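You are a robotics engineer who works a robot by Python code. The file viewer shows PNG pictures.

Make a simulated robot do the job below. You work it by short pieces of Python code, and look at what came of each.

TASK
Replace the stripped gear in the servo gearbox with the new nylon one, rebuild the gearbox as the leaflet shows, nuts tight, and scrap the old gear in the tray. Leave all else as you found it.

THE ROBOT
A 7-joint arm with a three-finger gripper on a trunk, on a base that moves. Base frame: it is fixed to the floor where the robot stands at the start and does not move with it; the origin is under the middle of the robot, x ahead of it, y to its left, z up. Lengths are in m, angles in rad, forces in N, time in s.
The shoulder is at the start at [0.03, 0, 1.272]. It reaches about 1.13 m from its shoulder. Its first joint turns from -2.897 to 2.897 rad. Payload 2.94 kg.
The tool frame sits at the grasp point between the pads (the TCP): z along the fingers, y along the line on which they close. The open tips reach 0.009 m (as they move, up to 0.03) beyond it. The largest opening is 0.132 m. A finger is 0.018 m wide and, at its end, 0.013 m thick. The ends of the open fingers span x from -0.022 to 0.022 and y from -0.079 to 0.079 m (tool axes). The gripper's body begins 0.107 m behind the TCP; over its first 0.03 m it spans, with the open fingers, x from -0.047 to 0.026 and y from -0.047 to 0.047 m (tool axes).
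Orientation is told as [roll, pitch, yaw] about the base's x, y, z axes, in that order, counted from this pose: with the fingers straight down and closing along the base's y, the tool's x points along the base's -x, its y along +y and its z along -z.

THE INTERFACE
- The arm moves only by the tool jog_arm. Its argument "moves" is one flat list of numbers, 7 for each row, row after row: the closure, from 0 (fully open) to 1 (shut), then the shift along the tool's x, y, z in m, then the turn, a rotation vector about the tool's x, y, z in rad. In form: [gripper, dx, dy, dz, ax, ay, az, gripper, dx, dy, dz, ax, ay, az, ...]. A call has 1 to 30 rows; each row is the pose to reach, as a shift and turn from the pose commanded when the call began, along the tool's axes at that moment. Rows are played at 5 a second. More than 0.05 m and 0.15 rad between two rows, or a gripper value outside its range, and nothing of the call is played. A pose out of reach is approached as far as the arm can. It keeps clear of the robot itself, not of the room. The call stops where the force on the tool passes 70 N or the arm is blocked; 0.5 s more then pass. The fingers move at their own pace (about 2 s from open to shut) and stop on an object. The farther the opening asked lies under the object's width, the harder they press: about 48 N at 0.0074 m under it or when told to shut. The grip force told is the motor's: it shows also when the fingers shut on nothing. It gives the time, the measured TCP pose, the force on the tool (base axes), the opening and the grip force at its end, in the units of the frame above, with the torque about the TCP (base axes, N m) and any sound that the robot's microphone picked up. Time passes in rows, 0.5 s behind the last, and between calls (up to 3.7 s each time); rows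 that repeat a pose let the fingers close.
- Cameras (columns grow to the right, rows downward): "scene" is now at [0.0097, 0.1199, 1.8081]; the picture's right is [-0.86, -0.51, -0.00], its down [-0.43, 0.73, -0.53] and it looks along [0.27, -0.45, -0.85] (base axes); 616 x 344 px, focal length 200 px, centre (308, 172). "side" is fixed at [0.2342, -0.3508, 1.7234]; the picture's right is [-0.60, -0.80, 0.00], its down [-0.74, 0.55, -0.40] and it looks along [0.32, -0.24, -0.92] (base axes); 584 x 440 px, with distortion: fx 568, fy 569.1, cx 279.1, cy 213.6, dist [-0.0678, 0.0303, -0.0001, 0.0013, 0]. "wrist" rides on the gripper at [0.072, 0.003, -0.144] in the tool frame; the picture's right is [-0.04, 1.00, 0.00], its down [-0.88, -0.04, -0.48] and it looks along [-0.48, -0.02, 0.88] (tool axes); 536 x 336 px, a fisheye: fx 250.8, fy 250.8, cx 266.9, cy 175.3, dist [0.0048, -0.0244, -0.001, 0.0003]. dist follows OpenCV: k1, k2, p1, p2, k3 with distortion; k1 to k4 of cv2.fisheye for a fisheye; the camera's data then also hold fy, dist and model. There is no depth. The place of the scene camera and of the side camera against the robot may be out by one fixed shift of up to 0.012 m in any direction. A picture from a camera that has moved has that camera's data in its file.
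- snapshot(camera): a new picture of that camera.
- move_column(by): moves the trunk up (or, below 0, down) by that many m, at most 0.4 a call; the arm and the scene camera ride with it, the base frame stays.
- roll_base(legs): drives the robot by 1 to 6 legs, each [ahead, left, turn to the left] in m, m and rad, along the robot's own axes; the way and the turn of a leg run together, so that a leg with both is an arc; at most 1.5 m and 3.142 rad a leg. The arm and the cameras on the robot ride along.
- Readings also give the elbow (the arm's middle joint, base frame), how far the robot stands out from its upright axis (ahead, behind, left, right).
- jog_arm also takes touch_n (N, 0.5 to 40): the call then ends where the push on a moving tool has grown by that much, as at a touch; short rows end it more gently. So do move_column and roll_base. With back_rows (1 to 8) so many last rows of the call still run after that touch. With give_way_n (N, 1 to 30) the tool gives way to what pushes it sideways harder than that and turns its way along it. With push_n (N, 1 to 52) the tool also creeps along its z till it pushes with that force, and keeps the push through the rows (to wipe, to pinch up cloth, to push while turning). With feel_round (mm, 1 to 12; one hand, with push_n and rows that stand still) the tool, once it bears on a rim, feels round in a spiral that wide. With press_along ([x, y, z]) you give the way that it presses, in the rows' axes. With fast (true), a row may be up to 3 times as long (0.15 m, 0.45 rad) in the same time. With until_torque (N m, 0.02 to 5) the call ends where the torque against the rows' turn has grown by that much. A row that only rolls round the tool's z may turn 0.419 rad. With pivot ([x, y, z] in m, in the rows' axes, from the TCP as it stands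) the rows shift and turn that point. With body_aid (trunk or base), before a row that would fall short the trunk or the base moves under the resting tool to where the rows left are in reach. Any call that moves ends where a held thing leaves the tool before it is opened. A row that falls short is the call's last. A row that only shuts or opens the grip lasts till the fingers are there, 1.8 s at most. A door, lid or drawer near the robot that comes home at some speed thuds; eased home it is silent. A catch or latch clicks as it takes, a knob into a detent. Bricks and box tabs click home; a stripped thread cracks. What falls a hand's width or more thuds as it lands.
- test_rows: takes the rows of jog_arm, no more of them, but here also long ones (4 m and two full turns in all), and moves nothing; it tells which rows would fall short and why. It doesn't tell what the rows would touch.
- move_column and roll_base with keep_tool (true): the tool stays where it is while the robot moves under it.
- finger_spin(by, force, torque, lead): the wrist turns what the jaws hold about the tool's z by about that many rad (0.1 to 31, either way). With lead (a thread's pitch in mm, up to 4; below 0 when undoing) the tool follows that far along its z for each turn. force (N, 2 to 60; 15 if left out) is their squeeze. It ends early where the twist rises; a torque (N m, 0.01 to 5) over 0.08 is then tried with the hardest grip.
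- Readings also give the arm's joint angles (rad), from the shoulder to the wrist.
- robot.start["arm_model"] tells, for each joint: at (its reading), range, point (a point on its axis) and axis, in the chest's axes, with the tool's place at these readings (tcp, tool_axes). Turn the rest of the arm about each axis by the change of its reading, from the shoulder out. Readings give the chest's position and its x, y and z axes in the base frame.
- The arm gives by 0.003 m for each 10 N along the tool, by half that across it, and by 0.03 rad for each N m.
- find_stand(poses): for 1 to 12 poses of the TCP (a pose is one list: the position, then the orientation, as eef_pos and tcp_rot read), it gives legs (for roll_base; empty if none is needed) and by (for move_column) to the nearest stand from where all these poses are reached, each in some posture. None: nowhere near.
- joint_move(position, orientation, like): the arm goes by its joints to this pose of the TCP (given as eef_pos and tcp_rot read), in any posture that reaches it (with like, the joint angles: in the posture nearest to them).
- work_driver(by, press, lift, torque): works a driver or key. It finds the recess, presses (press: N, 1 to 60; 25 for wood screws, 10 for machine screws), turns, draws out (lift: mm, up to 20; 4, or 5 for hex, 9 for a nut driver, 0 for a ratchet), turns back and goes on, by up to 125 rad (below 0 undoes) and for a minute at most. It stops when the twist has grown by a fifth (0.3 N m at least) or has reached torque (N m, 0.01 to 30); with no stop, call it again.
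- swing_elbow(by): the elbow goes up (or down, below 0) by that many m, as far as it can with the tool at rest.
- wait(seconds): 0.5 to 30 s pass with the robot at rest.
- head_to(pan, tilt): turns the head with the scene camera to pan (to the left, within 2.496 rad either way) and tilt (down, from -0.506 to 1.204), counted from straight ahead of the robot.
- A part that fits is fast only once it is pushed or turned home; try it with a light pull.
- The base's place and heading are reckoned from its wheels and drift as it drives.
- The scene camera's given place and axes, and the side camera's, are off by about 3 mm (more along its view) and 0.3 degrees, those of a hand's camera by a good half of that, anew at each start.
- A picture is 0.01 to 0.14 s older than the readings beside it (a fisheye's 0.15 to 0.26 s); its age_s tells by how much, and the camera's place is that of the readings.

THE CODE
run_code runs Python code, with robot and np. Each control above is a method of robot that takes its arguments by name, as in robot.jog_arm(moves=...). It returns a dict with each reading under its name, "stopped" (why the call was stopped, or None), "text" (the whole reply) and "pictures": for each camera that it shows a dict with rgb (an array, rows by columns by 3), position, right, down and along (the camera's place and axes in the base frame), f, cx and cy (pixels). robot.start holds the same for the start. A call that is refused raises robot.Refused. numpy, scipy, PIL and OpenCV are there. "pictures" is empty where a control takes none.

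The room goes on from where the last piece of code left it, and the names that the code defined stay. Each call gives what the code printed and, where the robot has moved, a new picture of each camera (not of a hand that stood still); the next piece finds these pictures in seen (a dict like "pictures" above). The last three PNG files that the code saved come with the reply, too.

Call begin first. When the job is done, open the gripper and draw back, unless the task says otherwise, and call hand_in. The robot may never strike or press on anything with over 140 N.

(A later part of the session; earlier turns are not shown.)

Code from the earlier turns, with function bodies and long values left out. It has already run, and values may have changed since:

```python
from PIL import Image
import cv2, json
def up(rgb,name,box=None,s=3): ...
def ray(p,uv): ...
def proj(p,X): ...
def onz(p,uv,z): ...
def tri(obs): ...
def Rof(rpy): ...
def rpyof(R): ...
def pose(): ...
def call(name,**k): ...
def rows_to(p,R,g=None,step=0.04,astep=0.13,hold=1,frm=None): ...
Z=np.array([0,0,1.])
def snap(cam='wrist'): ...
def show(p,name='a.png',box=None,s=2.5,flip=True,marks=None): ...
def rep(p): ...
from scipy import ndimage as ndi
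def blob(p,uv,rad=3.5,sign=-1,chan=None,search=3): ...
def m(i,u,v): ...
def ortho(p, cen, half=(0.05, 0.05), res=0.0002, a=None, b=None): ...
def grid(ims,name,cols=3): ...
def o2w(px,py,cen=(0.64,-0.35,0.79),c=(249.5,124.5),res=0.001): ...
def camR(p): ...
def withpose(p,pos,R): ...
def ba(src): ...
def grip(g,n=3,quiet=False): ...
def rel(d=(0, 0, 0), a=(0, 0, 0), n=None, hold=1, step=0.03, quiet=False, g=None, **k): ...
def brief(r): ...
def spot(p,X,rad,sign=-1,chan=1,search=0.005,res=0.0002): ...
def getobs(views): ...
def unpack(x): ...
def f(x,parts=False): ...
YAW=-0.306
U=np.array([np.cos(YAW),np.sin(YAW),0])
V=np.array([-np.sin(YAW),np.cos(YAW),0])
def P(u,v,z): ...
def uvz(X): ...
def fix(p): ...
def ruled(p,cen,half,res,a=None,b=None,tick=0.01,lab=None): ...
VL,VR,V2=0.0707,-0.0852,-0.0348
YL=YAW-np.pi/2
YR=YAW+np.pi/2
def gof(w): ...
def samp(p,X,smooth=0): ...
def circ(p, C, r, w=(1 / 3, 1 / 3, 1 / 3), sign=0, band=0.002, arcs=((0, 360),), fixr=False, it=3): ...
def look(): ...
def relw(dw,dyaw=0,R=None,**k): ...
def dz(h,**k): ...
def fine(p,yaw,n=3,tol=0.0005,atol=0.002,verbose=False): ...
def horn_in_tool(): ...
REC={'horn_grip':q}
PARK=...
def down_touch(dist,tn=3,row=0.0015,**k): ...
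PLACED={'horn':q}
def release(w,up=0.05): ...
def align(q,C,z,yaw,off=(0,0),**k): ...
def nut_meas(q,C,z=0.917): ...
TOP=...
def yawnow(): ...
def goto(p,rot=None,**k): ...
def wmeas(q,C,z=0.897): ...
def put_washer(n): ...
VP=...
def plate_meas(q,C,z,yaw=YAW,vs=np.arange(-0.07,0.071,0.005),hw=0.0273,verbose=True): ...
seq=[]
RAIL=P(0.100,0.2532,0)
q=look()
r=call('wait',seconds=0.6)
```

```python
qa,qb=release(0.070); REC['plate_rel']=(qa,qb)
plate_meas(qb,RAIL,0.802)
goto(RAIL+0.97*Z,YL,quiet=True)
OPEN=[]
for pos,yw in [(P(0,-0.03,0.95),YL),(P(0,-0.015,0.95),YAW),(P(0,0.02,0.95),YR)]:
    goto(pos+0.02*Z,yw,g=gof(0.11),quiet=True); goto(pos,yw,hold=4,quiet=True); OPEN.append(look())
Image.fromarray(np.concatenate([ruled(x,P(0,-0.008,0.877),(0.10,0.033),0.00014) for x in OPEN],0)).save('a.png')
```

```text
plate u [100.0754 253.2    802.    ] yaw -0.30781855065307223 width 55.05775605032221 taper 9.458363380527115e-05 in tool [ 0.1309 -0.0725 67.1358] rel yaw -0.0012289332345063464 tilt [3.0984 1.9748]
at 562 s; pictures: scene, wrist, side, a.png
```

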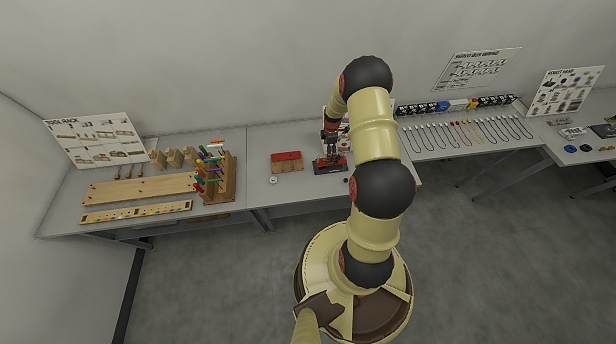

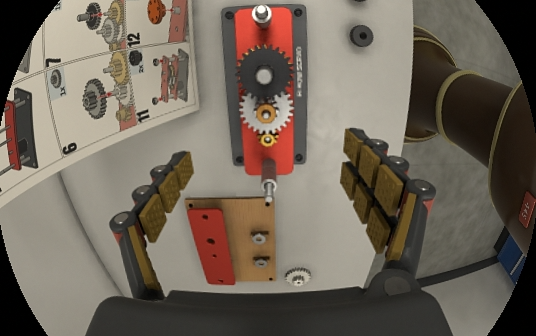

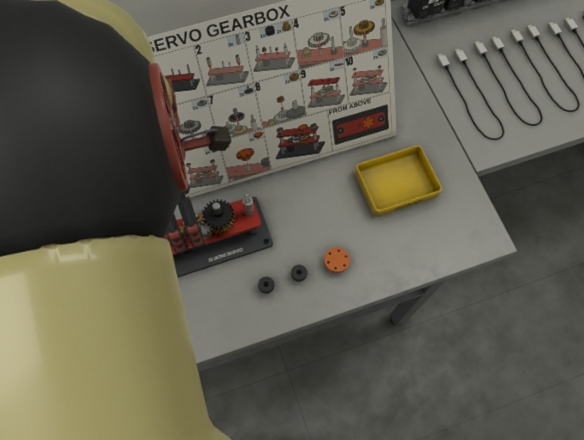

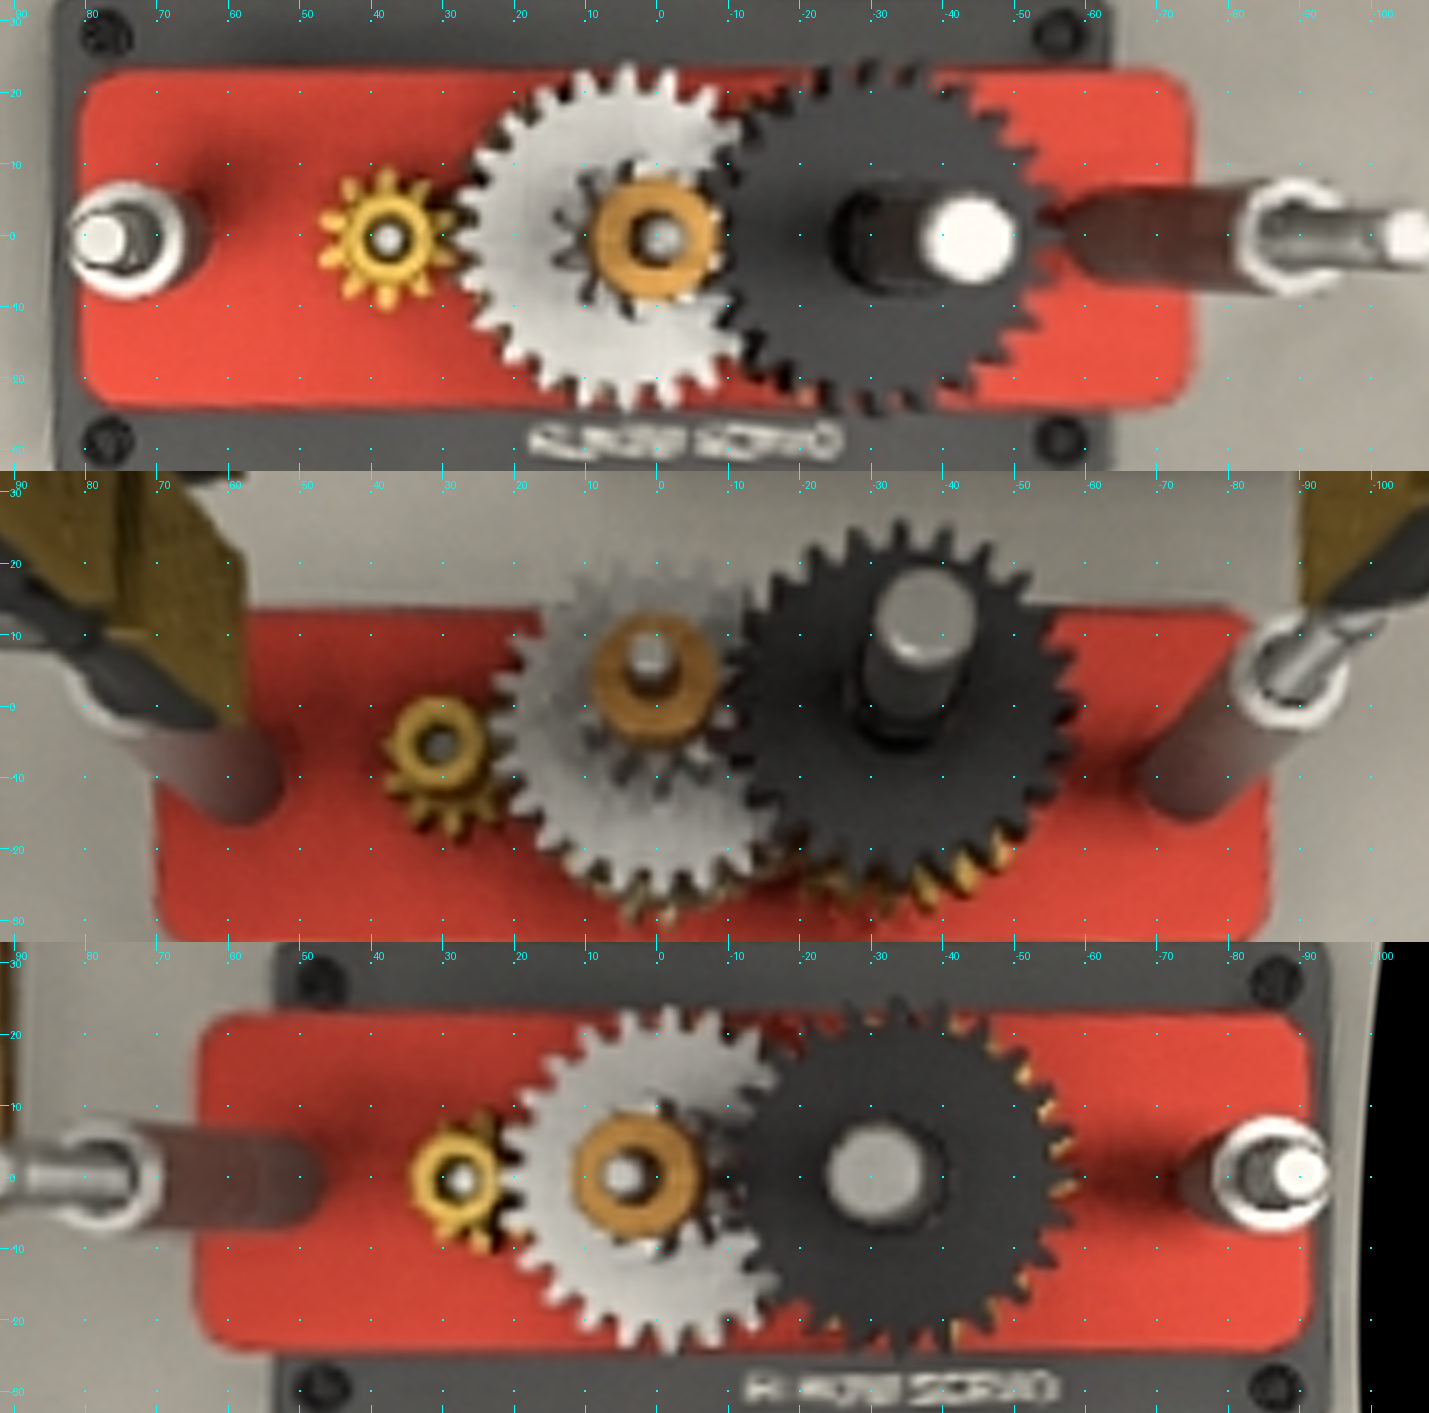

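```python
def cmeas(q,C,z,r,w,sign,name='c',band=0.003,arcs=((0,360),),fixr=False):
    C=np.array([C[0],C[1],z]); C,r_,e_=circ(q,C,r,w=w,sign=sign,band=band,arcs=arcs,fixr=fixr)
    t,Rt=q['T']; print(name,(uvz(C)*1000).round(2),'r',round(r_*1000,2),'e',round(e_*1000,2),'in tool',(Rt.T@(C-t)*1000).round(2),'tilt',(rpyof(Rt)[:2]*1000).round(1)); return C
WB_=(1,0,-1)
for x in OPEN: cmeas(x,P(0,0,0),0.887,0.0087,WB_,-1,'bush')
goto(P(0,0,0.97),YL,g=gof(0.028),quiet=True)
goto(P(0,0,0.935),YL,hold=3,quiet=True,step=0.02)
q=look(); C=cmeas(q,P(0,0,0),0.887,0.0087,WB_,-1,'bush')
align(q,C,0.92,YL,step=0.005,off=(0,0.0004),touch_n=4)
q=look(); C=cmeas(q,P(0,0,0),0.887,0.0087,WB_,-1,'bush')
r=align(q,C,0.9098,YL,step=0.002,off=(0,0.0004),touch_n=3,quiet=False)
q=look(); C=cmeas(q,P(0,0,0),0.887,0.0087,WB_,-1,'bush'); print(uvz(q['T'][0]))
show(q,'a.png',(210,90,330,210),6,flip=False)
```

```text
bush [ -0.48   2.5  887.  ] r 8.29 e 0.09 in tool [29.77  2.9  64.31] tilt [1. 4.]
bush [  0.58  -0.11 887.  ] r 8.5 e 0.11 in tool [ 1.07 15.23 61.34] tilt [-0.1  1. ]
bush [  0.04   0.32 887.  ] r 8.31 e 0.08 in tool [21.97  0.36 63.25] tilt [-5.7  0.1]
bush [  0.21  -0.32 887.  ] r 8.53 e 0.09 in tool [-0.87  0.59 50.01] tilt [ 0.4 -0. ]
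bush [ -1.03  -0.81 887.  ] r 8.43 e 0.07 in tool [-0.45 -0.66 32.58] tilt [-0.5  0.6]
t 572.4 pos [0.594, -0.4562, 0.9097] rot [0.005, 0.001, -1.879] F [0.9, -0.1, 0.4] T [-0.01, 0.02, -0.01] open 0.0285 grip 0.0 
   > mean force: [0.34, 0.13, -0.2]
bush [ -0.03   0.06 887.  ] r 8.39 e 0.08 in tool [ 1.16  0.72 22.41] tilt [4.6 0.3]
[-0.0009 -0.0011  0.9094]
at 572 s; pictures: scene, wrist, side, a.png
```

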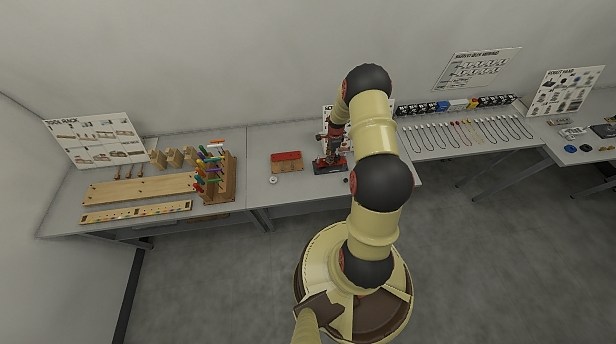

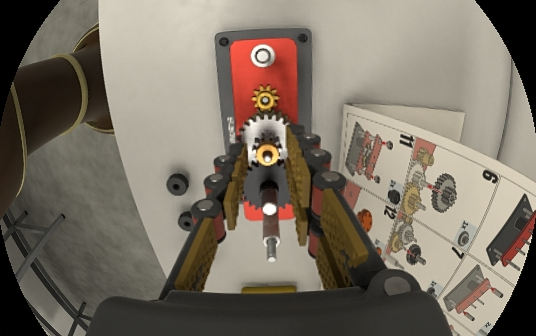

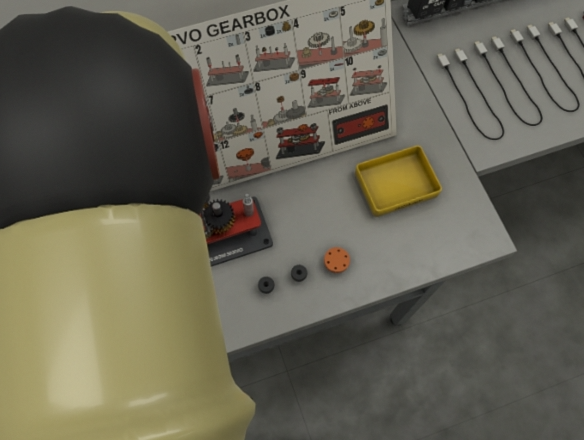

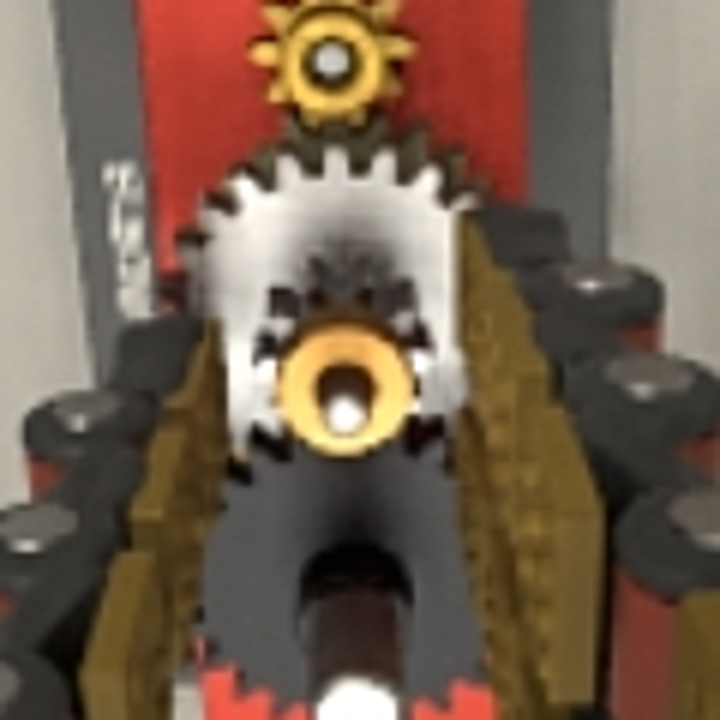

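```python
rel((0.0007,0,0),hold=2,quiet=True)
r=grip(gof(0.020),quiet=True); r=grip(gof(0.011))
q=look(); C=cmeas(q,P(0,0,0),0.887,0.0085,WB_,-1,'bush',band=0.002); REC['bush_grip']=q; print(uvz(q['T'][0]))
seq=[q]
for i in range(4):
    r=dz(0.005,n=3,hold=2); q=look(); seq.append(q)
    if r['stopped'] or r['force'][2]<-8: break
REC['bush_seq']=seq
def tiles(seq,name='a.png',box=(215,100,315,200),s=3.1,cols=5): grid([cv2.resize(x['rgb'][box[1]:box[3],box[0]:box[2]],None,fx=s,fy=s,interpolation=cv2.INTER_CUBIC) for x in seq],name,cols)
tiles(seq)
```

```text
t 575.7 pos [0.5937, -0.4567, 0.9108] rot [0.004, 0.002, -1.88] F [1.1, 0.1, 0.4] T [0.0, 0.02, -0.03] open 0.0157 grip 22.0 
   > mean force: [0.03, -0.14, -0.04]
bush [ -0.3   -1.67 887.  ] r 8.31 e 0.1 in tool [-0.22  0.78 22.89] tilt [2.9 1.9]
[-0.0011 -0.0015  0.9099]
t 576.8 pos [0.5942, -0.4542, 0.915] rot [0.003, 0.003, -1.878] F [2.0, 0.3, -1.1] T [-0.02, -0.05, 0.0] open 0.0157 grip 21.8 
   > mean force: [1.19, 1.14, -0.69]
t 577.9 pos [0.5941, -0.4556, 0.919] rot [0.003, 0.003, -1.878] F [1.7, 2.2, -0.3] T [0.01, -0.02, 0.0] open 0.0157 grip 21.6 
   > mean force: [2.12, 1.08, -0.5]
t 579.0 pos [0.5939, -0.4552, 0.9237] rot [0.003, 0.001, -1.878] F [1.3, 0.6, 0.1] T [0.01, 0.01, -0.01] open 0.0157 grip 21.2 
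   > mean force: [0.44, -0.56, -0.02]
t 580.1 pos [0.5943, -0.4554, 0.93] rot [0.002, 0.001, -1.878] F [-0.4, -0.1, -0.5] T [0.03, -0.01, 0.04] open 0.0157 grip 20.9 
   > mean force: [0.22, 0.05, -0.45]
at 580 s; pictures: scene, wrist, side, a.png
```

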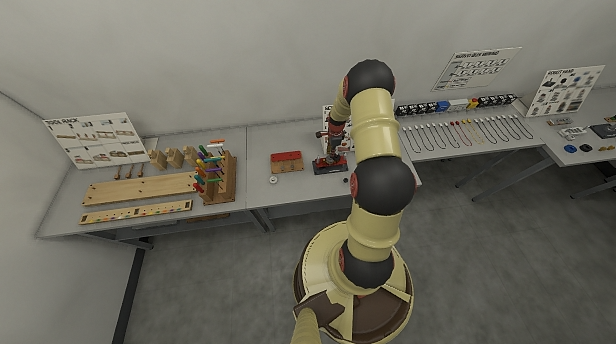

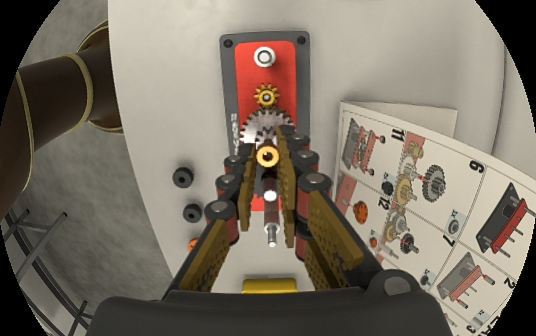

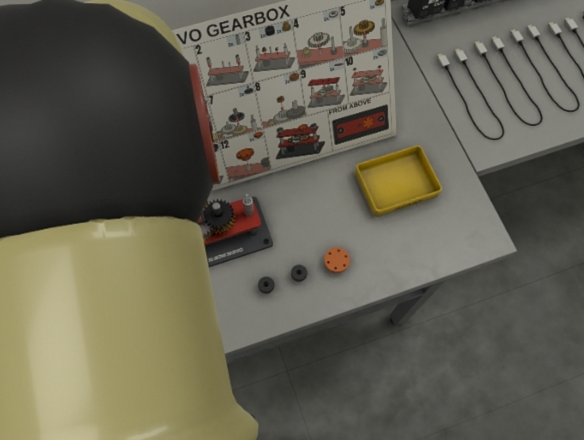

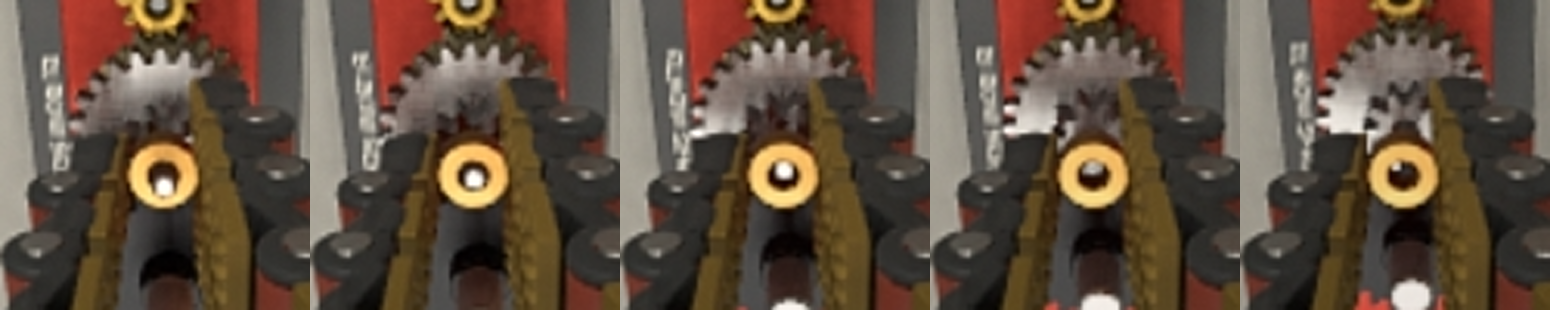

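```python
def park(n,ztouch,yaw,wopen,tn=2.5):
    goto(pose()[0]*[1,1,0]+0.975*Z,quiet=True,step=0.02)
    goto(PARK[n]+0.975*Z,yaw,quiet=True,step=0.03)
    goto(PARK[n]+(ztouch+0.02)*Z,yaw,step=0.03,hold=3,quiet=True)
    q=look(); align(q,PARK[n],ztouch+0.008,yaw,step=0.005,touch_n=3)
    r=down_touch(0.014,tn=tn,row=0.001)
    q=look(); print('touch at',uvz(q['T'][0]),'expected',ztouch); PLACED[n]=q
    if r['stopped'] and abs(q['T'][0][2]-ztouch)<0.003:
        qa,qb=release(wopen); REC[n+'_rel']=(qa,qb); tiles([q,qa,qb],'b.png',(195,80,335,220),3,3)
        goto(PARK[n]+0.975*Z,yaw,quiet=True); return True
    print('NOT released'); return False
if park('bush',0.812,YL,0.030):
    goto(P(0,V2,0.975),YL,g=gof(0.066),quiet=True)
    goto(P(0,V2,0.93),YL,hold=3,quiet=True,step=0.02)
    q=look(); print(uvz(q['T'][0]))
    Image.fromarray(ruled(q,P(0,-0.02,0.876),(0.055,0.04),0.0001)).save('a.png')
```

```text
t 588.6 pos [0.4811, -0.4369, 0.8112] rot [-0.002, -0.006, -1.88] F [0.7, -0.1, -0.8] T [-0.02, -0.01, 0.0] open 0.0157 grip 21.8 STOP
   > stopped in row 11: the force on the tool changed by as much as was asked; the commanded pose now lies on the row's line, as far along as the tool got
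touch at [-0.1151 -0.0168  0.8102] expected 0.812
[-0.0015 -0.0331  0.9309]
at 596 s; pictures: scene, wrist, side, b.png, a.png
```

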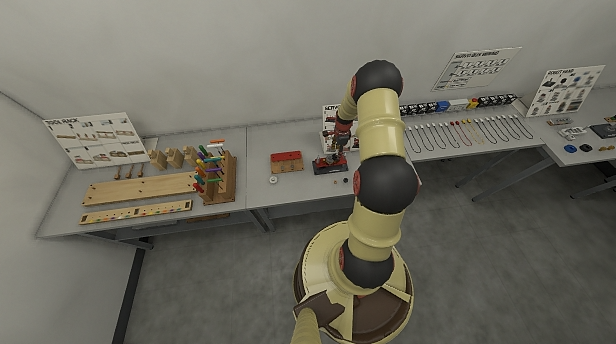

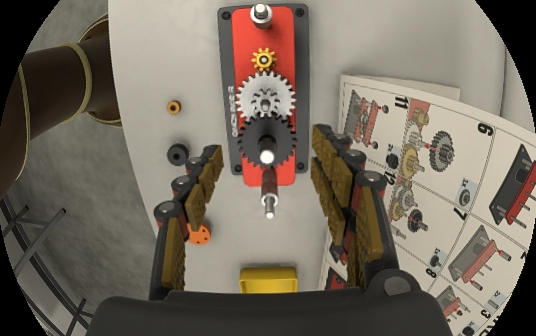

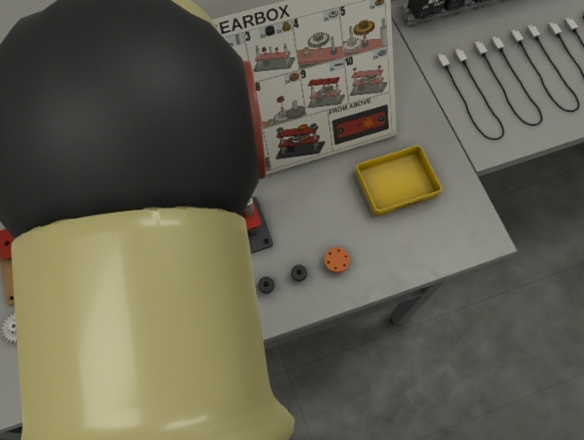

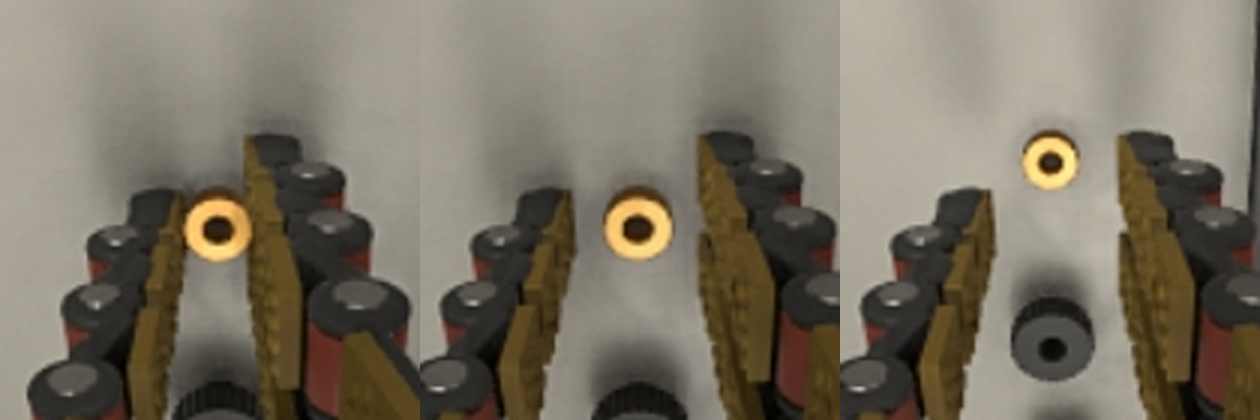

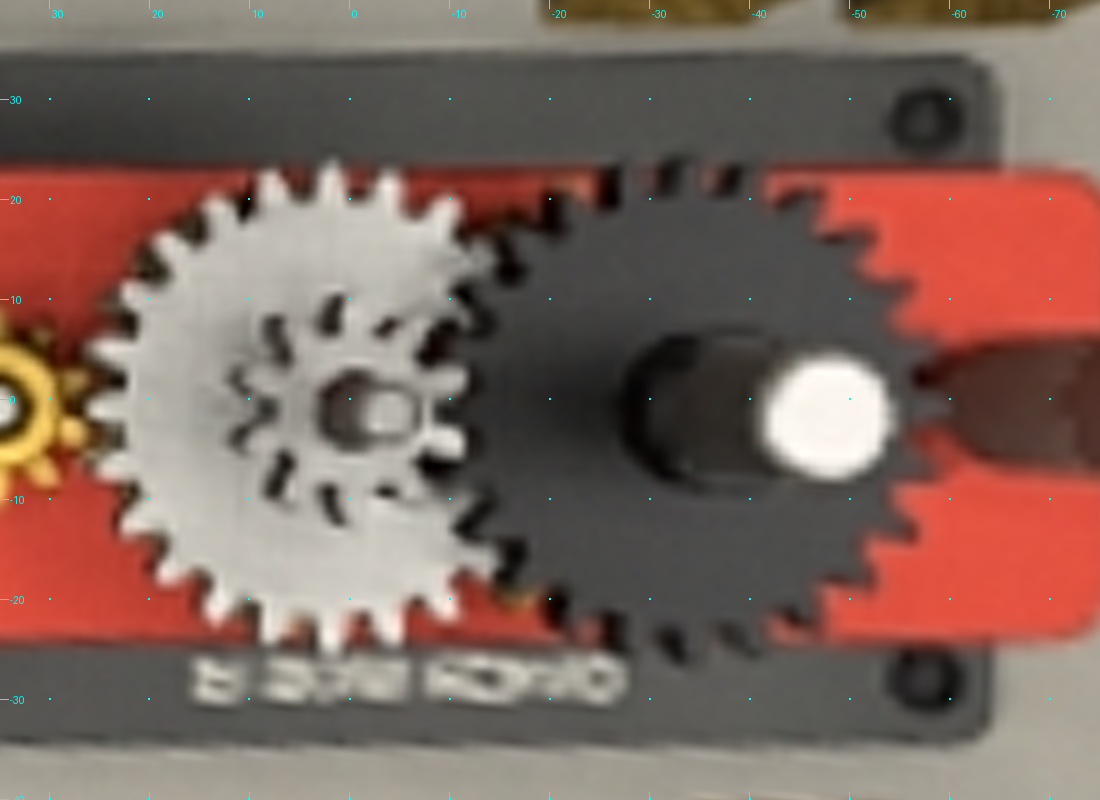

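```python
GR=(1/3,1/3,1/3)
obs=[]
for x in OPEN+TOP+[q]:
    Cc,r_,e_=circ(x,P(0,V2,0.907),0.0057,GR,-1,band=0.003); obs.append((x,proj(x,Cc)[0])); print(uvz(Cc),r_,e_)
X,e=tri(obs); print(uvz(X),e); OUTTOP=X[2]
C=cmeas(q,P(0,V2,0),OUTTOP,0.0057,GR,-1,'outshaft')
align(q,C,0.912,YL,step=0.005,off=(0,0.0004),touch_n=4)
q=look(); C=cmeas(q,P(0,V2,0),OUTTOP,0.0057,GR,-1,'outshaft')
r=align(q,C,0.8955,YL,step=0.003,off=(0,0.0004),touch_n=3,quiet=False)
q=look(); C=cmeas(q,P(0,V2,0),OUTTOP,0.0057,GR,-1,'outshaft'); print(uvz(q['T'][0]))
show(q,'a.png',(200,90,340,230),5,flip=False)
```

```text
[-0.0006 -0.0315  0.907 ] 0.005123131249695237 8.980560847204494e-05
[ 0.0007 -0.0342  0.907 ] 0.005773037902222525 0.00014139601470392217
[-0.     -0.0335  0.907 ] 0.005507544862687053 0.00021602858386782784
[ 0.0005 -0.034   0.907 ] 0.005599237752611321 8.683057823966727e-05
[ 0.0006 -0.0344  0.907 ] 0.005298446373467334 0.00021567200463670818
[ 0.0002 -0.0357  0.907 ] 0.005530283008955471 0.00010673040343671947
[-0.0013 -0.0341  0.907 ] 0.0050870404007156474 7.51824828463645e-05
[ 0.     -0.034   0.9065] [array([0.9, 2.5]), array([ 0.2, -1.1]), array([-0.1, -0.7]), array([ 0.1, -0.8]), array([0.7, 0.3]), array([-2.1,  0.5]), array([ 1.8, -0.4])]
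outshaft [ -1.3  -34.25 906.54] r 5.1 e 0.08 in tool [-1.26  0.2  24.4 ] tilt [-0.4  3.3]
outshaft [  1.37 -35.2  906.54] r 5.01 e 0.09 in tool [-1.23  0.9   3.72] tilt [-0.7  2.9]
t 599.5 pos [0.5845, -0.4875, 0.8948] rot [-0.005, -0.004, -1.877] F [0.3, 0.3, -0.2] T [0.0, -0.01, 0.0] open 0.0668 grip 0.1 
   > mean force: [0.32, 0.09, -0.1]
outshaft [ -0.42 -33.03 906.54] r 5.01 e 0.09 in tool [  0.72   0.18 -11.25] tilt [-4.8 -3.9]
[-0.0007 -0.0338  0.8953]
at 599 s; pictures: scene, wrist, side, a.png
```

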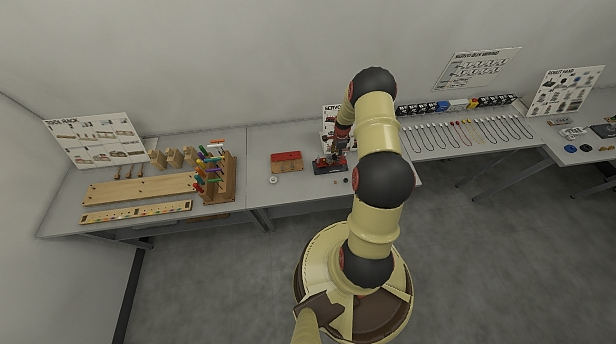

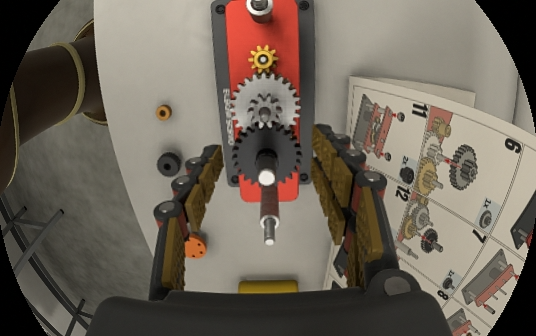

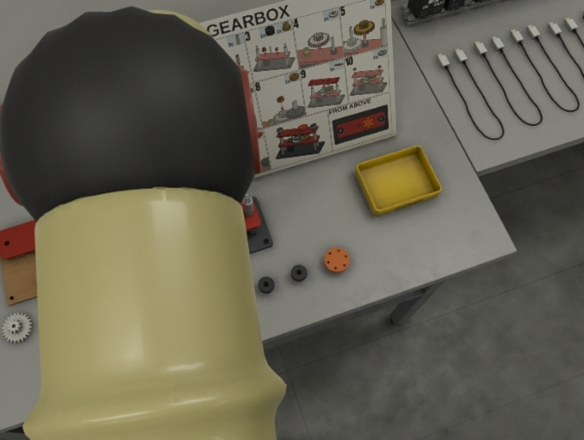

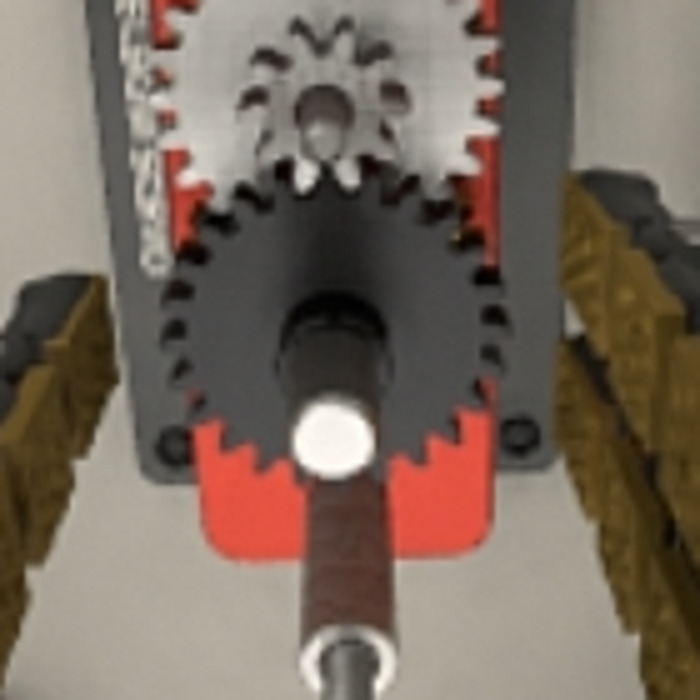

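```python
align(q,C,0.8998,YL,off=(0,0.0004))
q=look(); C=cmeas(q,P(0,V2,0),OUTTOP,0.0057,GR,-1,'outshaft'); print(uvz(q['T'][0]))
r=grip(gof(0.056),quiet=True); r=grip(gof(0.048)); r=grip(gof(0.0445))
q=look(); C=cmeas(q,P(0,V2,0),OUTTOP,0.0057,GR,-1,'outshaft'); REC['out_grip']=q; print(uvz(q['T'][0]))
seq=[q]
for i in range(4):
    r=dz(0.005,n=3,hold=2); q=look(); seq.append(q)
    if r['stopped'] or r['force'][2]<-8: break
REC['out_seq']=seq
tiles(seq,box=(210,70,325,205),s=2.7)
```

```text
outshaft [ -0.15 -34.42 906.54] r 4.93 e 0.11 in tool [-0.2   0.54 -6.43] tilt [ 2.1 -5.6]
[-0.0007 -0.0342  0.9001]
t 602.5 pos [0.5849, -0.4875, 0.8993] rot [0.007, 0.004, -1.879] F [-2.2, -1.3, 0.1] T [-0.07, 0.09, -0.01] open 0.0503 grip 13.6 
   > mean force: [-0.74, -0.68, 0.47]
t 603.5 pos [0.5849, -0.4876, 0.8993] rot [0.005, 0.005, -1.879] F [-0.7, 1.0, -0.2] T [0.05, 0.02, 0.02] open 0.0503 grip 31.8 
   > mean force: [-1.29, 0.05, 0.11]
outshaft [  0.3  -34.45 906.54] r 4.97 e 0.11 in tool [-0.02  0.62 -6.15] tilt [4.5 4.3]
[-0.0003 -0.0344  0.9004]
t 604.6 pos [0.5851, -0.4876, 0.9048] rot [0.006, 0.004, -1.88] F [-2.2, -0.8, -1.2] T [-0.04, 0.04, 0.03] open 0.0503 grip 31.5 
   > mean force: [-2.13, -0.52, -1.52]
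t 605.7 pos [0.5848, -0.4878, 0.9097] rot [0.004, 0.004, -1.88] F [-1.7, -0.9, -2.4] T [-0.03, 0.07, -0.04] open 0.0503 grip 31.8 
   > mean force: [-2.26, -0.36, -1.86]
t 606.8 pos [0.5839, -0.4874, 0.9137] rot [0.004, 0.004, -1.88] F [-2.1, -1.3, -1.0] T [-0.03, 0.05, 0.02] open 0.0503 grip 31.7 
   > mean force: [-2.2, -0.39, -2.16]
t 608.2 pos [0.5848, -0.4877, 0.9201] rot [0.006, 0.003, -1.878] F [0.1, -0.1, -1.3] T [-0.01, 0.04, 0.02] open 0.0503 grip 31.4 
   > mean force: [0.35, -0.17, -1.3]
at 608 s; pictures: scene, wrist, side, a.png
```

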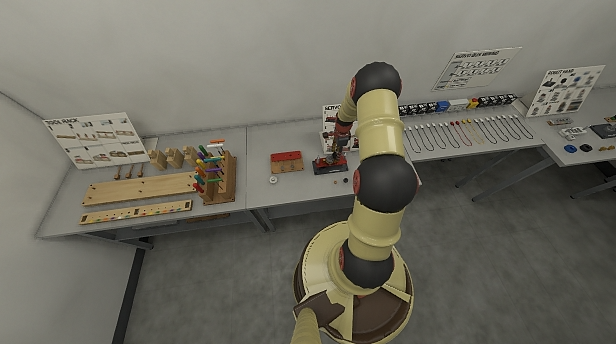

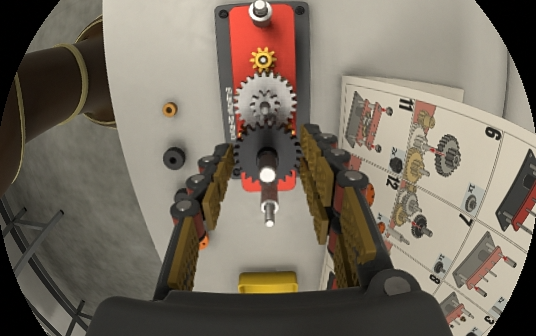

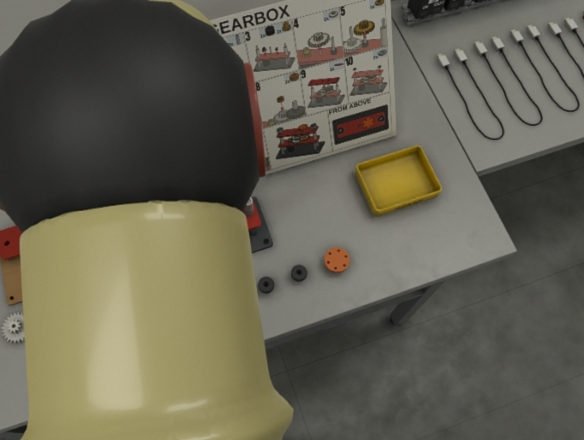

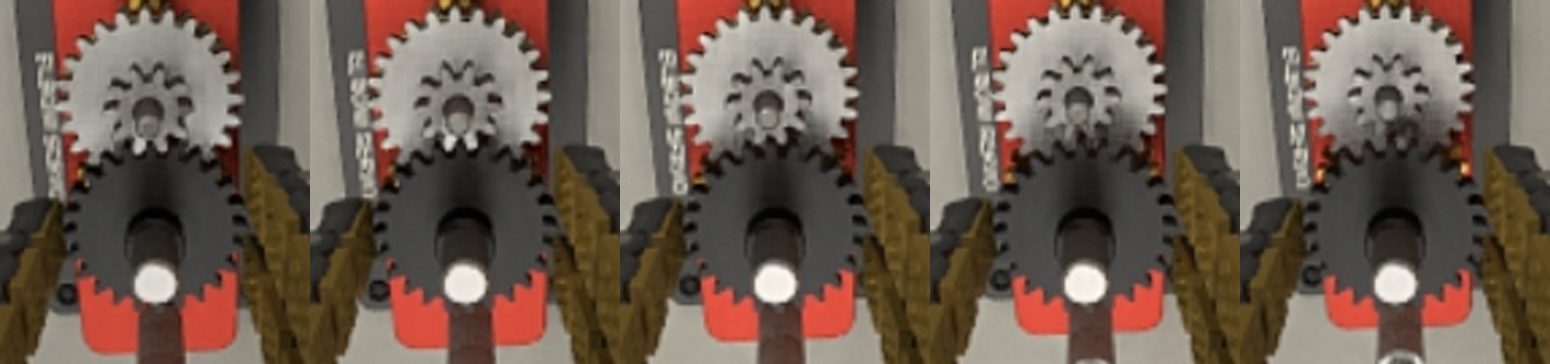

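```python
dz(0.015,n=4)
if park('out',0.810,YL,0.066):
    goto(P(0,0,0.975),YL,g=gof(0.066),quiet=True)
    goto(P(0,0,0.93),YL,hold=3,quiet=True,step=0.02)
    q=look(); print(uvz(q['T'][0])); REC['steel_view']=q
    Image.fromarray(ruled(q,P(0,-0.01,0.867),(0.06,0.04),0.0001)).save('a.png')
```

```text
t 609.3 pos [0.5842, -0.488, 0.9344] rot [0.005, 0.004, -1.88] F [0.4, 0.2, -1.2] T [-0.01, 0.0, -0.01] open 0.0503 grip 30.9 
t 617.6 pos [0.5022, -0.3673, 0.8108] rot [0.005, 0.002, -1.881] F [0.5, -0.3, -1.3] T [-0.02, 0.0, 0.0] open 0.0503 grip 31.3 STOP
   > stopped in row 10: the force on the tool changed by as much as was asked; the commanded pose now lies on the row's line, as far along as the tool got
touch at [-0.115   0.0566  0.8111] expected 0.81
[-0.0005  0.0014  0.93  ]
at 625 s; pictures: scene, wrist, side, b.png, a.png
```

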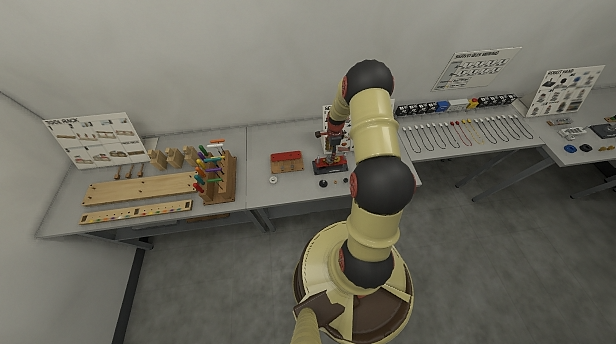

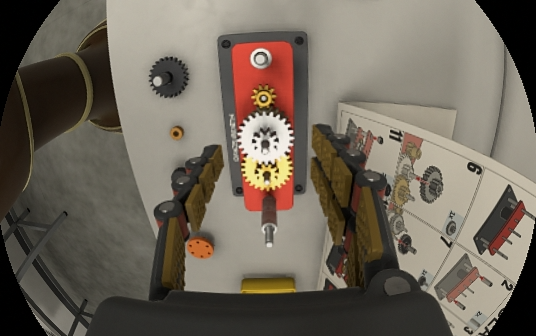

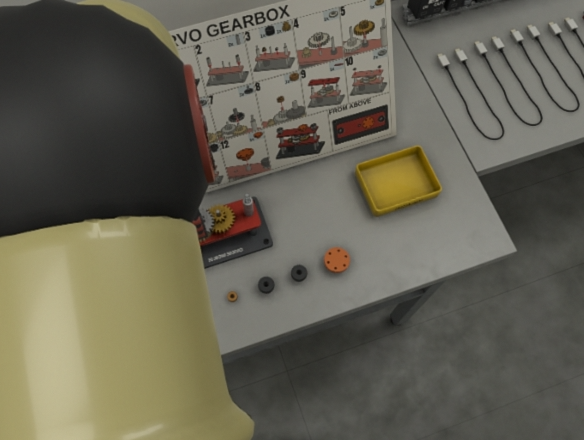

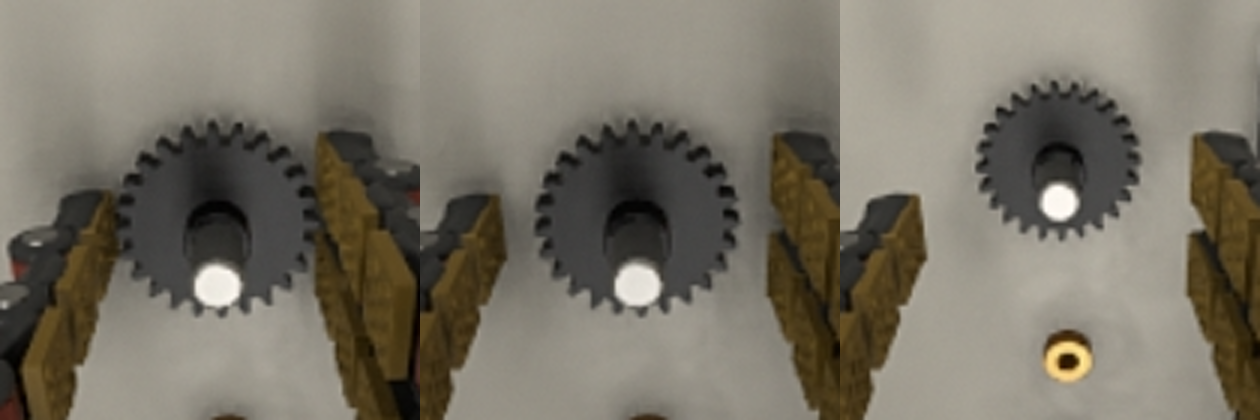

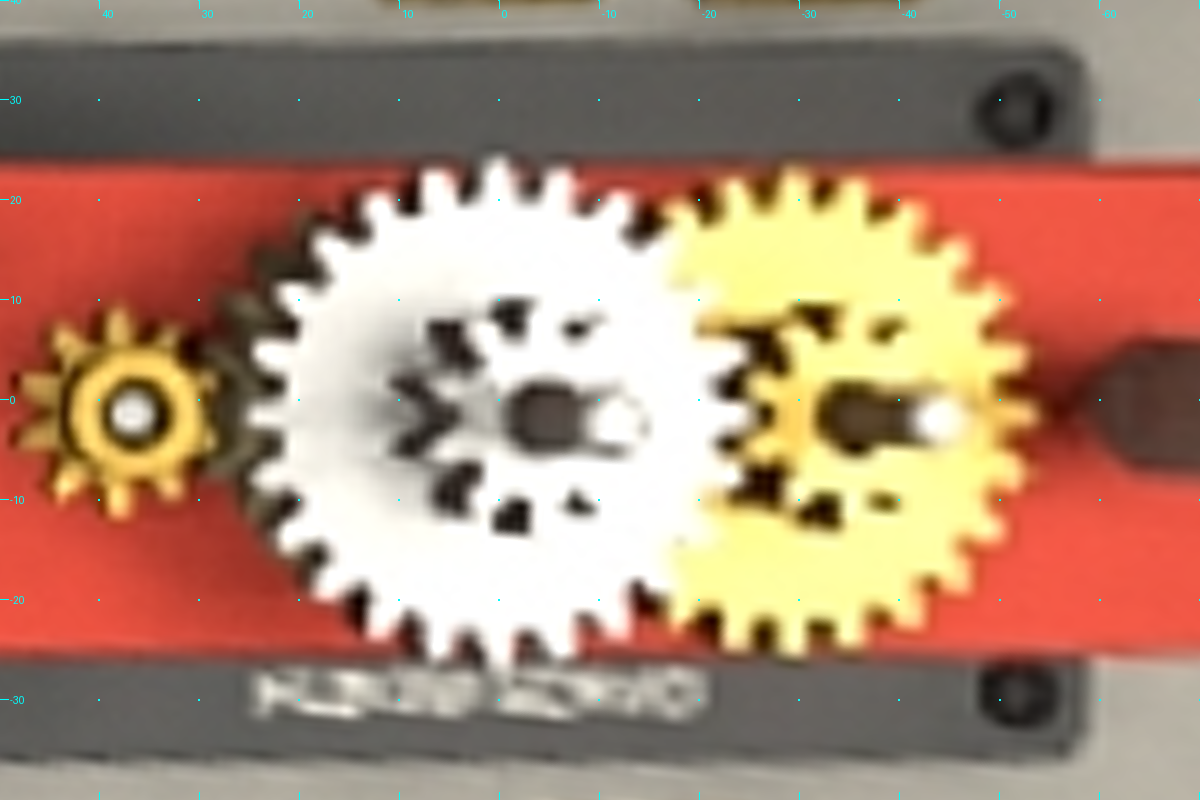

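```python
from scipy.optimize import minimize
def gearfit(q,C,z,N=24,w=GR,sign=1,arcs=((0,360),),name='gear',verbose=True,search=0.003):
    # phase: angle of a tooth from +V, anticlockwise seen from above, in deg
    C=np.array([C[0],C[1],z]); rp=0.001*N; rr,rt=rp-0.0026,rp+0.0016
    res=0.0002; h=rt+0.008
    im=ortho(q,C,(h,h),res,U,V).astype(float)@np.array(w)   # right=U, up=V
    n=im.shape[0]; c=(n-1)/2
    th=np.radians(np.concatenate([np.arange(a,b,360/N/12) for a,b in arcs])); rs=np.linspace(rr-0.0008,rt+0.0008,12)
    TH,RS=np.meshgrid(th,rs); pit=2*np.pi/N
    dth=np.abs((TH+pit/2)%pit-pit/2)*RS
    hw=np.interp(RS,[rr,rp,rt],[0.0018,0.0013,0.0006])
    sd=np.maximum(np.minimum(hw-dth,rt-RS),rr-RS); Tm=1/(1+np.exp(-sd/0.0003)); Tm=Tm-Tm.mean()
    def sc(x):
        a=TH+x[2]; uu=x[0]*1e-3-RS*np.sin(a); vv=x[1]*1e-3+RS*np.cos(a)
        I=ndi.map_coordinates(im,[c-vv/res,c+uu/res],order=1,mode='nearest'); I=I-I.mean()
        return -sign*(I*Tm).sum()/np.sqrt((I*I).sum()*(Tm*Tm).sum())
    g=np.arange(-search*1000,search*1000+.1,1.0)
    best=min(((sc([a,b,p]),a,b,p) for a in g for b in g for p in np.arange(-.5,.5,.125)*pit))
    s=minimize(sc,best[1:],method='Nelder-Mead',options=dict(initial_simplex=np.array(best[1:])+np.r_[[[0,0,0]],np.diag([.5,.5,pit/10])],xatol=1e-3,fatol=1e-5))
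    C=C+s.x[0]*1e-3*U+s.x[1]*1e-3*V; ph=np.degrees((s.x[2]+pit/2)%pit-pit/2)
    t,Rt=q['T']
    if verbose: print(name,(uvz(C)*1000).round(2),'phase',round(ph,2),'ncc',round(-s.fun,2),'in tool',(Rt.T@(C-t)*1000).round(2),'tilt',(rpyof(Rt)[:2]*1000).round(1),'yaw-YL deg',round(np.degrees(rpyof(Rt)[2]-YL),2))
    return C,ph
GB_=(0,.5,.5)
for x in OPEN+[q]: gearfit(x,P(0,0,0),0.867,w=GB_,arcs=((-120,120),))
C,ph=gearfit(q,P(0,0,0),0.867,w=GB_,arcs=((-130,130),))
align(q,C,0.905,YL,step=0.005,off=(0,0.0004),touch_n=4)
q=look(); C,ph=gearfit(q,P(0,0,0),0.867,w=GB_,arcs=((-130,130),))
r=align(q,C,0.8902,YL,step=0.003,off=(0,0.0004),touch_n=3,quiet=False)
q=look(); C,ph=gearfit(q,P(0,0,0),0.867,w=GB_,arcs=((-130,130),)); print(uvz(q['T'][0]))
show(q,'a.png',(200,90,340,230),5,flip=False)
```

```text
gear [ -0.54   2.31 867.  ] phase 0.17 ncc 0.96 in tool [29.5   2.82 84.31] tilt [1. 4.] yaw-YL deg -0.03
gear [  0.7   -0.33 867.  ] phase -0.41 ncc 0.6 in tool [ 0.93 15.02 81.34] tilt [-0.1  1. ] yaw-YL deg 89.68
gear [ -0.21   0.57 867.  ] phase -0.18 ncc 0.93 in tool [21.72  0.73 83.25] tilt [-5.7  0.1] yaw-YL deg 180.13
gear [ -1.53   0.09 867.  ] phase 0.16 ncc 0.95 in tool [-1.08 -1.08 63.04] tilt [ 0.6 -3.5] yaw-YL deg -0.12
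gear [ -1.52   0.09 867.  ] phase 0.16 ncc 0.95 in tool [-1.08 -1.07 63.04] tilt [ 0.6 -3.5] yaw-YL deg -0.12
gear [ -0.    -0.07 867.  ] phase 0.05 ncc 0.94 in tool [ 1.25  0.4  37.52] tilt [-1.1 -3.7] yaw-YL deg 0.33
t 628.7 pos [0.5962, -0.4548, 0.8917] rot [-0.003, 0.005, -1.879] F [0.9, -0.1, -0.1] T [0.02, -0.01, -0.01] open 0.0663 grip 0.1 
   > mean force: [0.26, 0.35, -0.17]
gear [  0.29   0.02 867.  ] phase 0.19 ncc 0.93 in tool [-1.42  0.06 24.15] tilt [-2.9  5.4] yaw-YL deg -0.11
[0.0003 0.0013 0.8912]
at 629 s; pictures: scene, wrist, side, a.png
```

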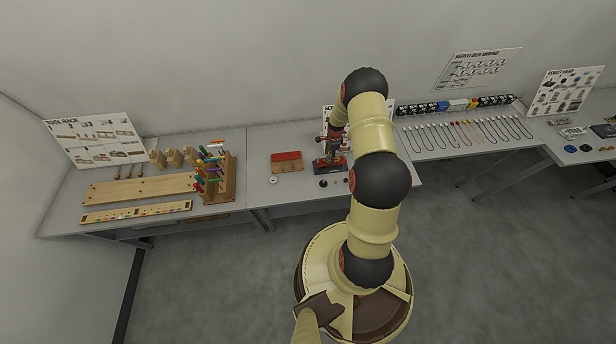

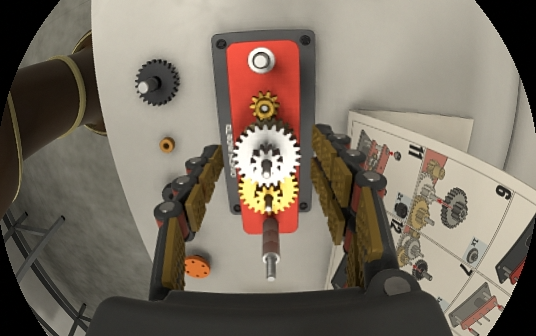

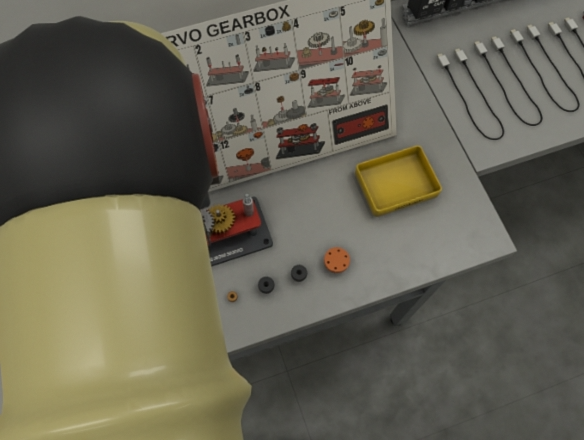

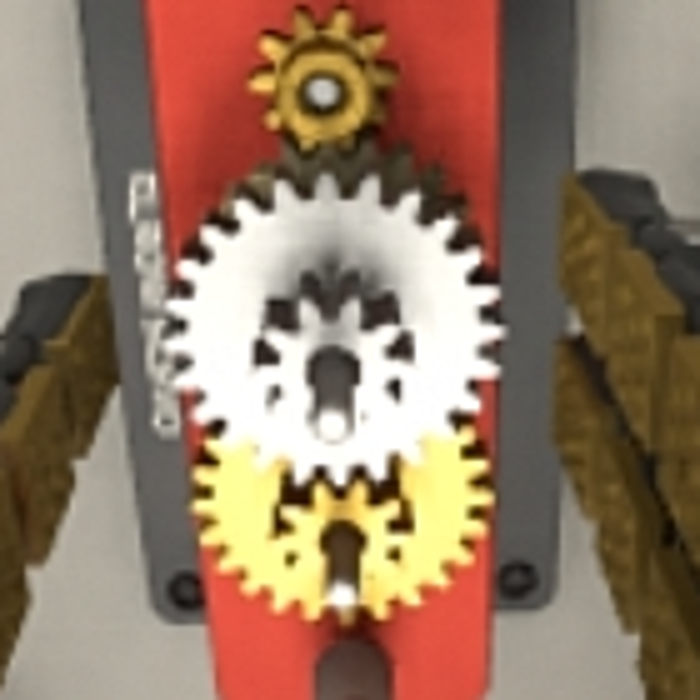

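```python
rel((-0.0007,0,0.001),hold=2,quiet=True)
def pull_gear(n,zw,steps,arcs=((-130,130),),w=GB_,vv=0.0):
    q=look(); gearfit(q,P(0,vv,0),zw,w=w,arcs=arcs); print(uvz(q['T'][0]))
    r=grip(gof(0.056),quiet=True); r=grip(gof(0.048)); r=grip(gof(0.0445))
    q=look(); gearfit(q,P(0,vv,0),zw,w=w,arcs=arcs); REC[n+'_grip']=q; print(uvz(q['T'][0]))
    seq=[q]
    for i in range(steps):
        r=dz(0.008,n=4,hold=2); q=look(); seq.append(q)
        if r['stopped'] or r['force'][2]<-8: break
    REC[n+'_seq']=seq
    tiles(seq,box=(210,80,325,225),s=2.7)
pull_gear('steel',0.867,5)
```

```text
gear [  0.04  -0.21 867.  ] phase 0.09 ncc 0.92 in tool [-0.3  -0.13 22.11] tilt [-1.6  6. ] yaw-YL deg -0.12
[ 0.0002 -0.      0.8891]
t 632.0 pos [0.5953, -0.4557, 0.8892] rot [-0.005, 0.007, -1.88] F [-1.2, 1.0, -0.9] T [0.0, 0.06, 0.0] open 0.0502 grip 7.6 
   > mean force: [-0.41, 0.1, 0.11]
t 633.3 pos [0.5953, -0.4554, 0.8893] rot [-0.003, 0.007, -1.88] F [-2.0, 1.5, 0.1] T [0.06, 0.06, 0.0] open 0.0502 grip 26.2 
   > mean force: [-1.42, 0.14, 0.04]
gear [  0.34  -0.08 867.  ] phase -0.18 ncc 0.96 in tool [-0.33  0.59 22.57] tilt [-2.9  7. ] yaw-YL deg -0.14
[-0.0002  0.0001  0.8896]
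t 634.6 pos [0.5955, -0.4557, 0.8972] rot [-0.002, 0.004, -1.879] F [-2.2, -1.8, -3.3] T [-0.02, 0.05, 0.02] open 0.0502 grip 26.1 
   > mean force: [-2.98, -2.01, -2.04]
t 635.9 pos [0.5949, -0.4556, 0.9056] rot [-0.004, 0.006, -1.88] F [-2.2, -0.8, -1.4] T [0.01, 0.07, -0.02] open 0.0502 grip 26.4 
   > mean force: [-2.12, -1.56, -1.82]
t 637.2 pos [0.5947, -0.4556, 0.9139] rot [-0.004, 0.006, -1.88] F [-2.0, -0.9, -1.1] T [-0.03, 0.08, -0.03] open 0.0502 grip 26.8 
   > mean force: [-2.23, -0.77, -1.32]
t 638.7 pos [0.5946, -0.4553, 0.9208] rot [-0.004, 0.006, -1.88] F [-1.7, 0.1, -1.0] T [-0.01, 0.05, 0.02] open 0.0502 grip 26.0 
   > mean force: [-1.78, 0.6, -1.97]
t 640.0 pos [0.5955, -0.4558, 0.9289] rot [-0.002, 0.006, -1.88] F [0.4, -0.3, -0.9] T [-0.02, -0.01, 0.02] open 0.0502 grip 26.7 
   > mean force: [0.15, 0.04, -1.69]
at 640 s; pictures: scene, wrist, side, a.png
```

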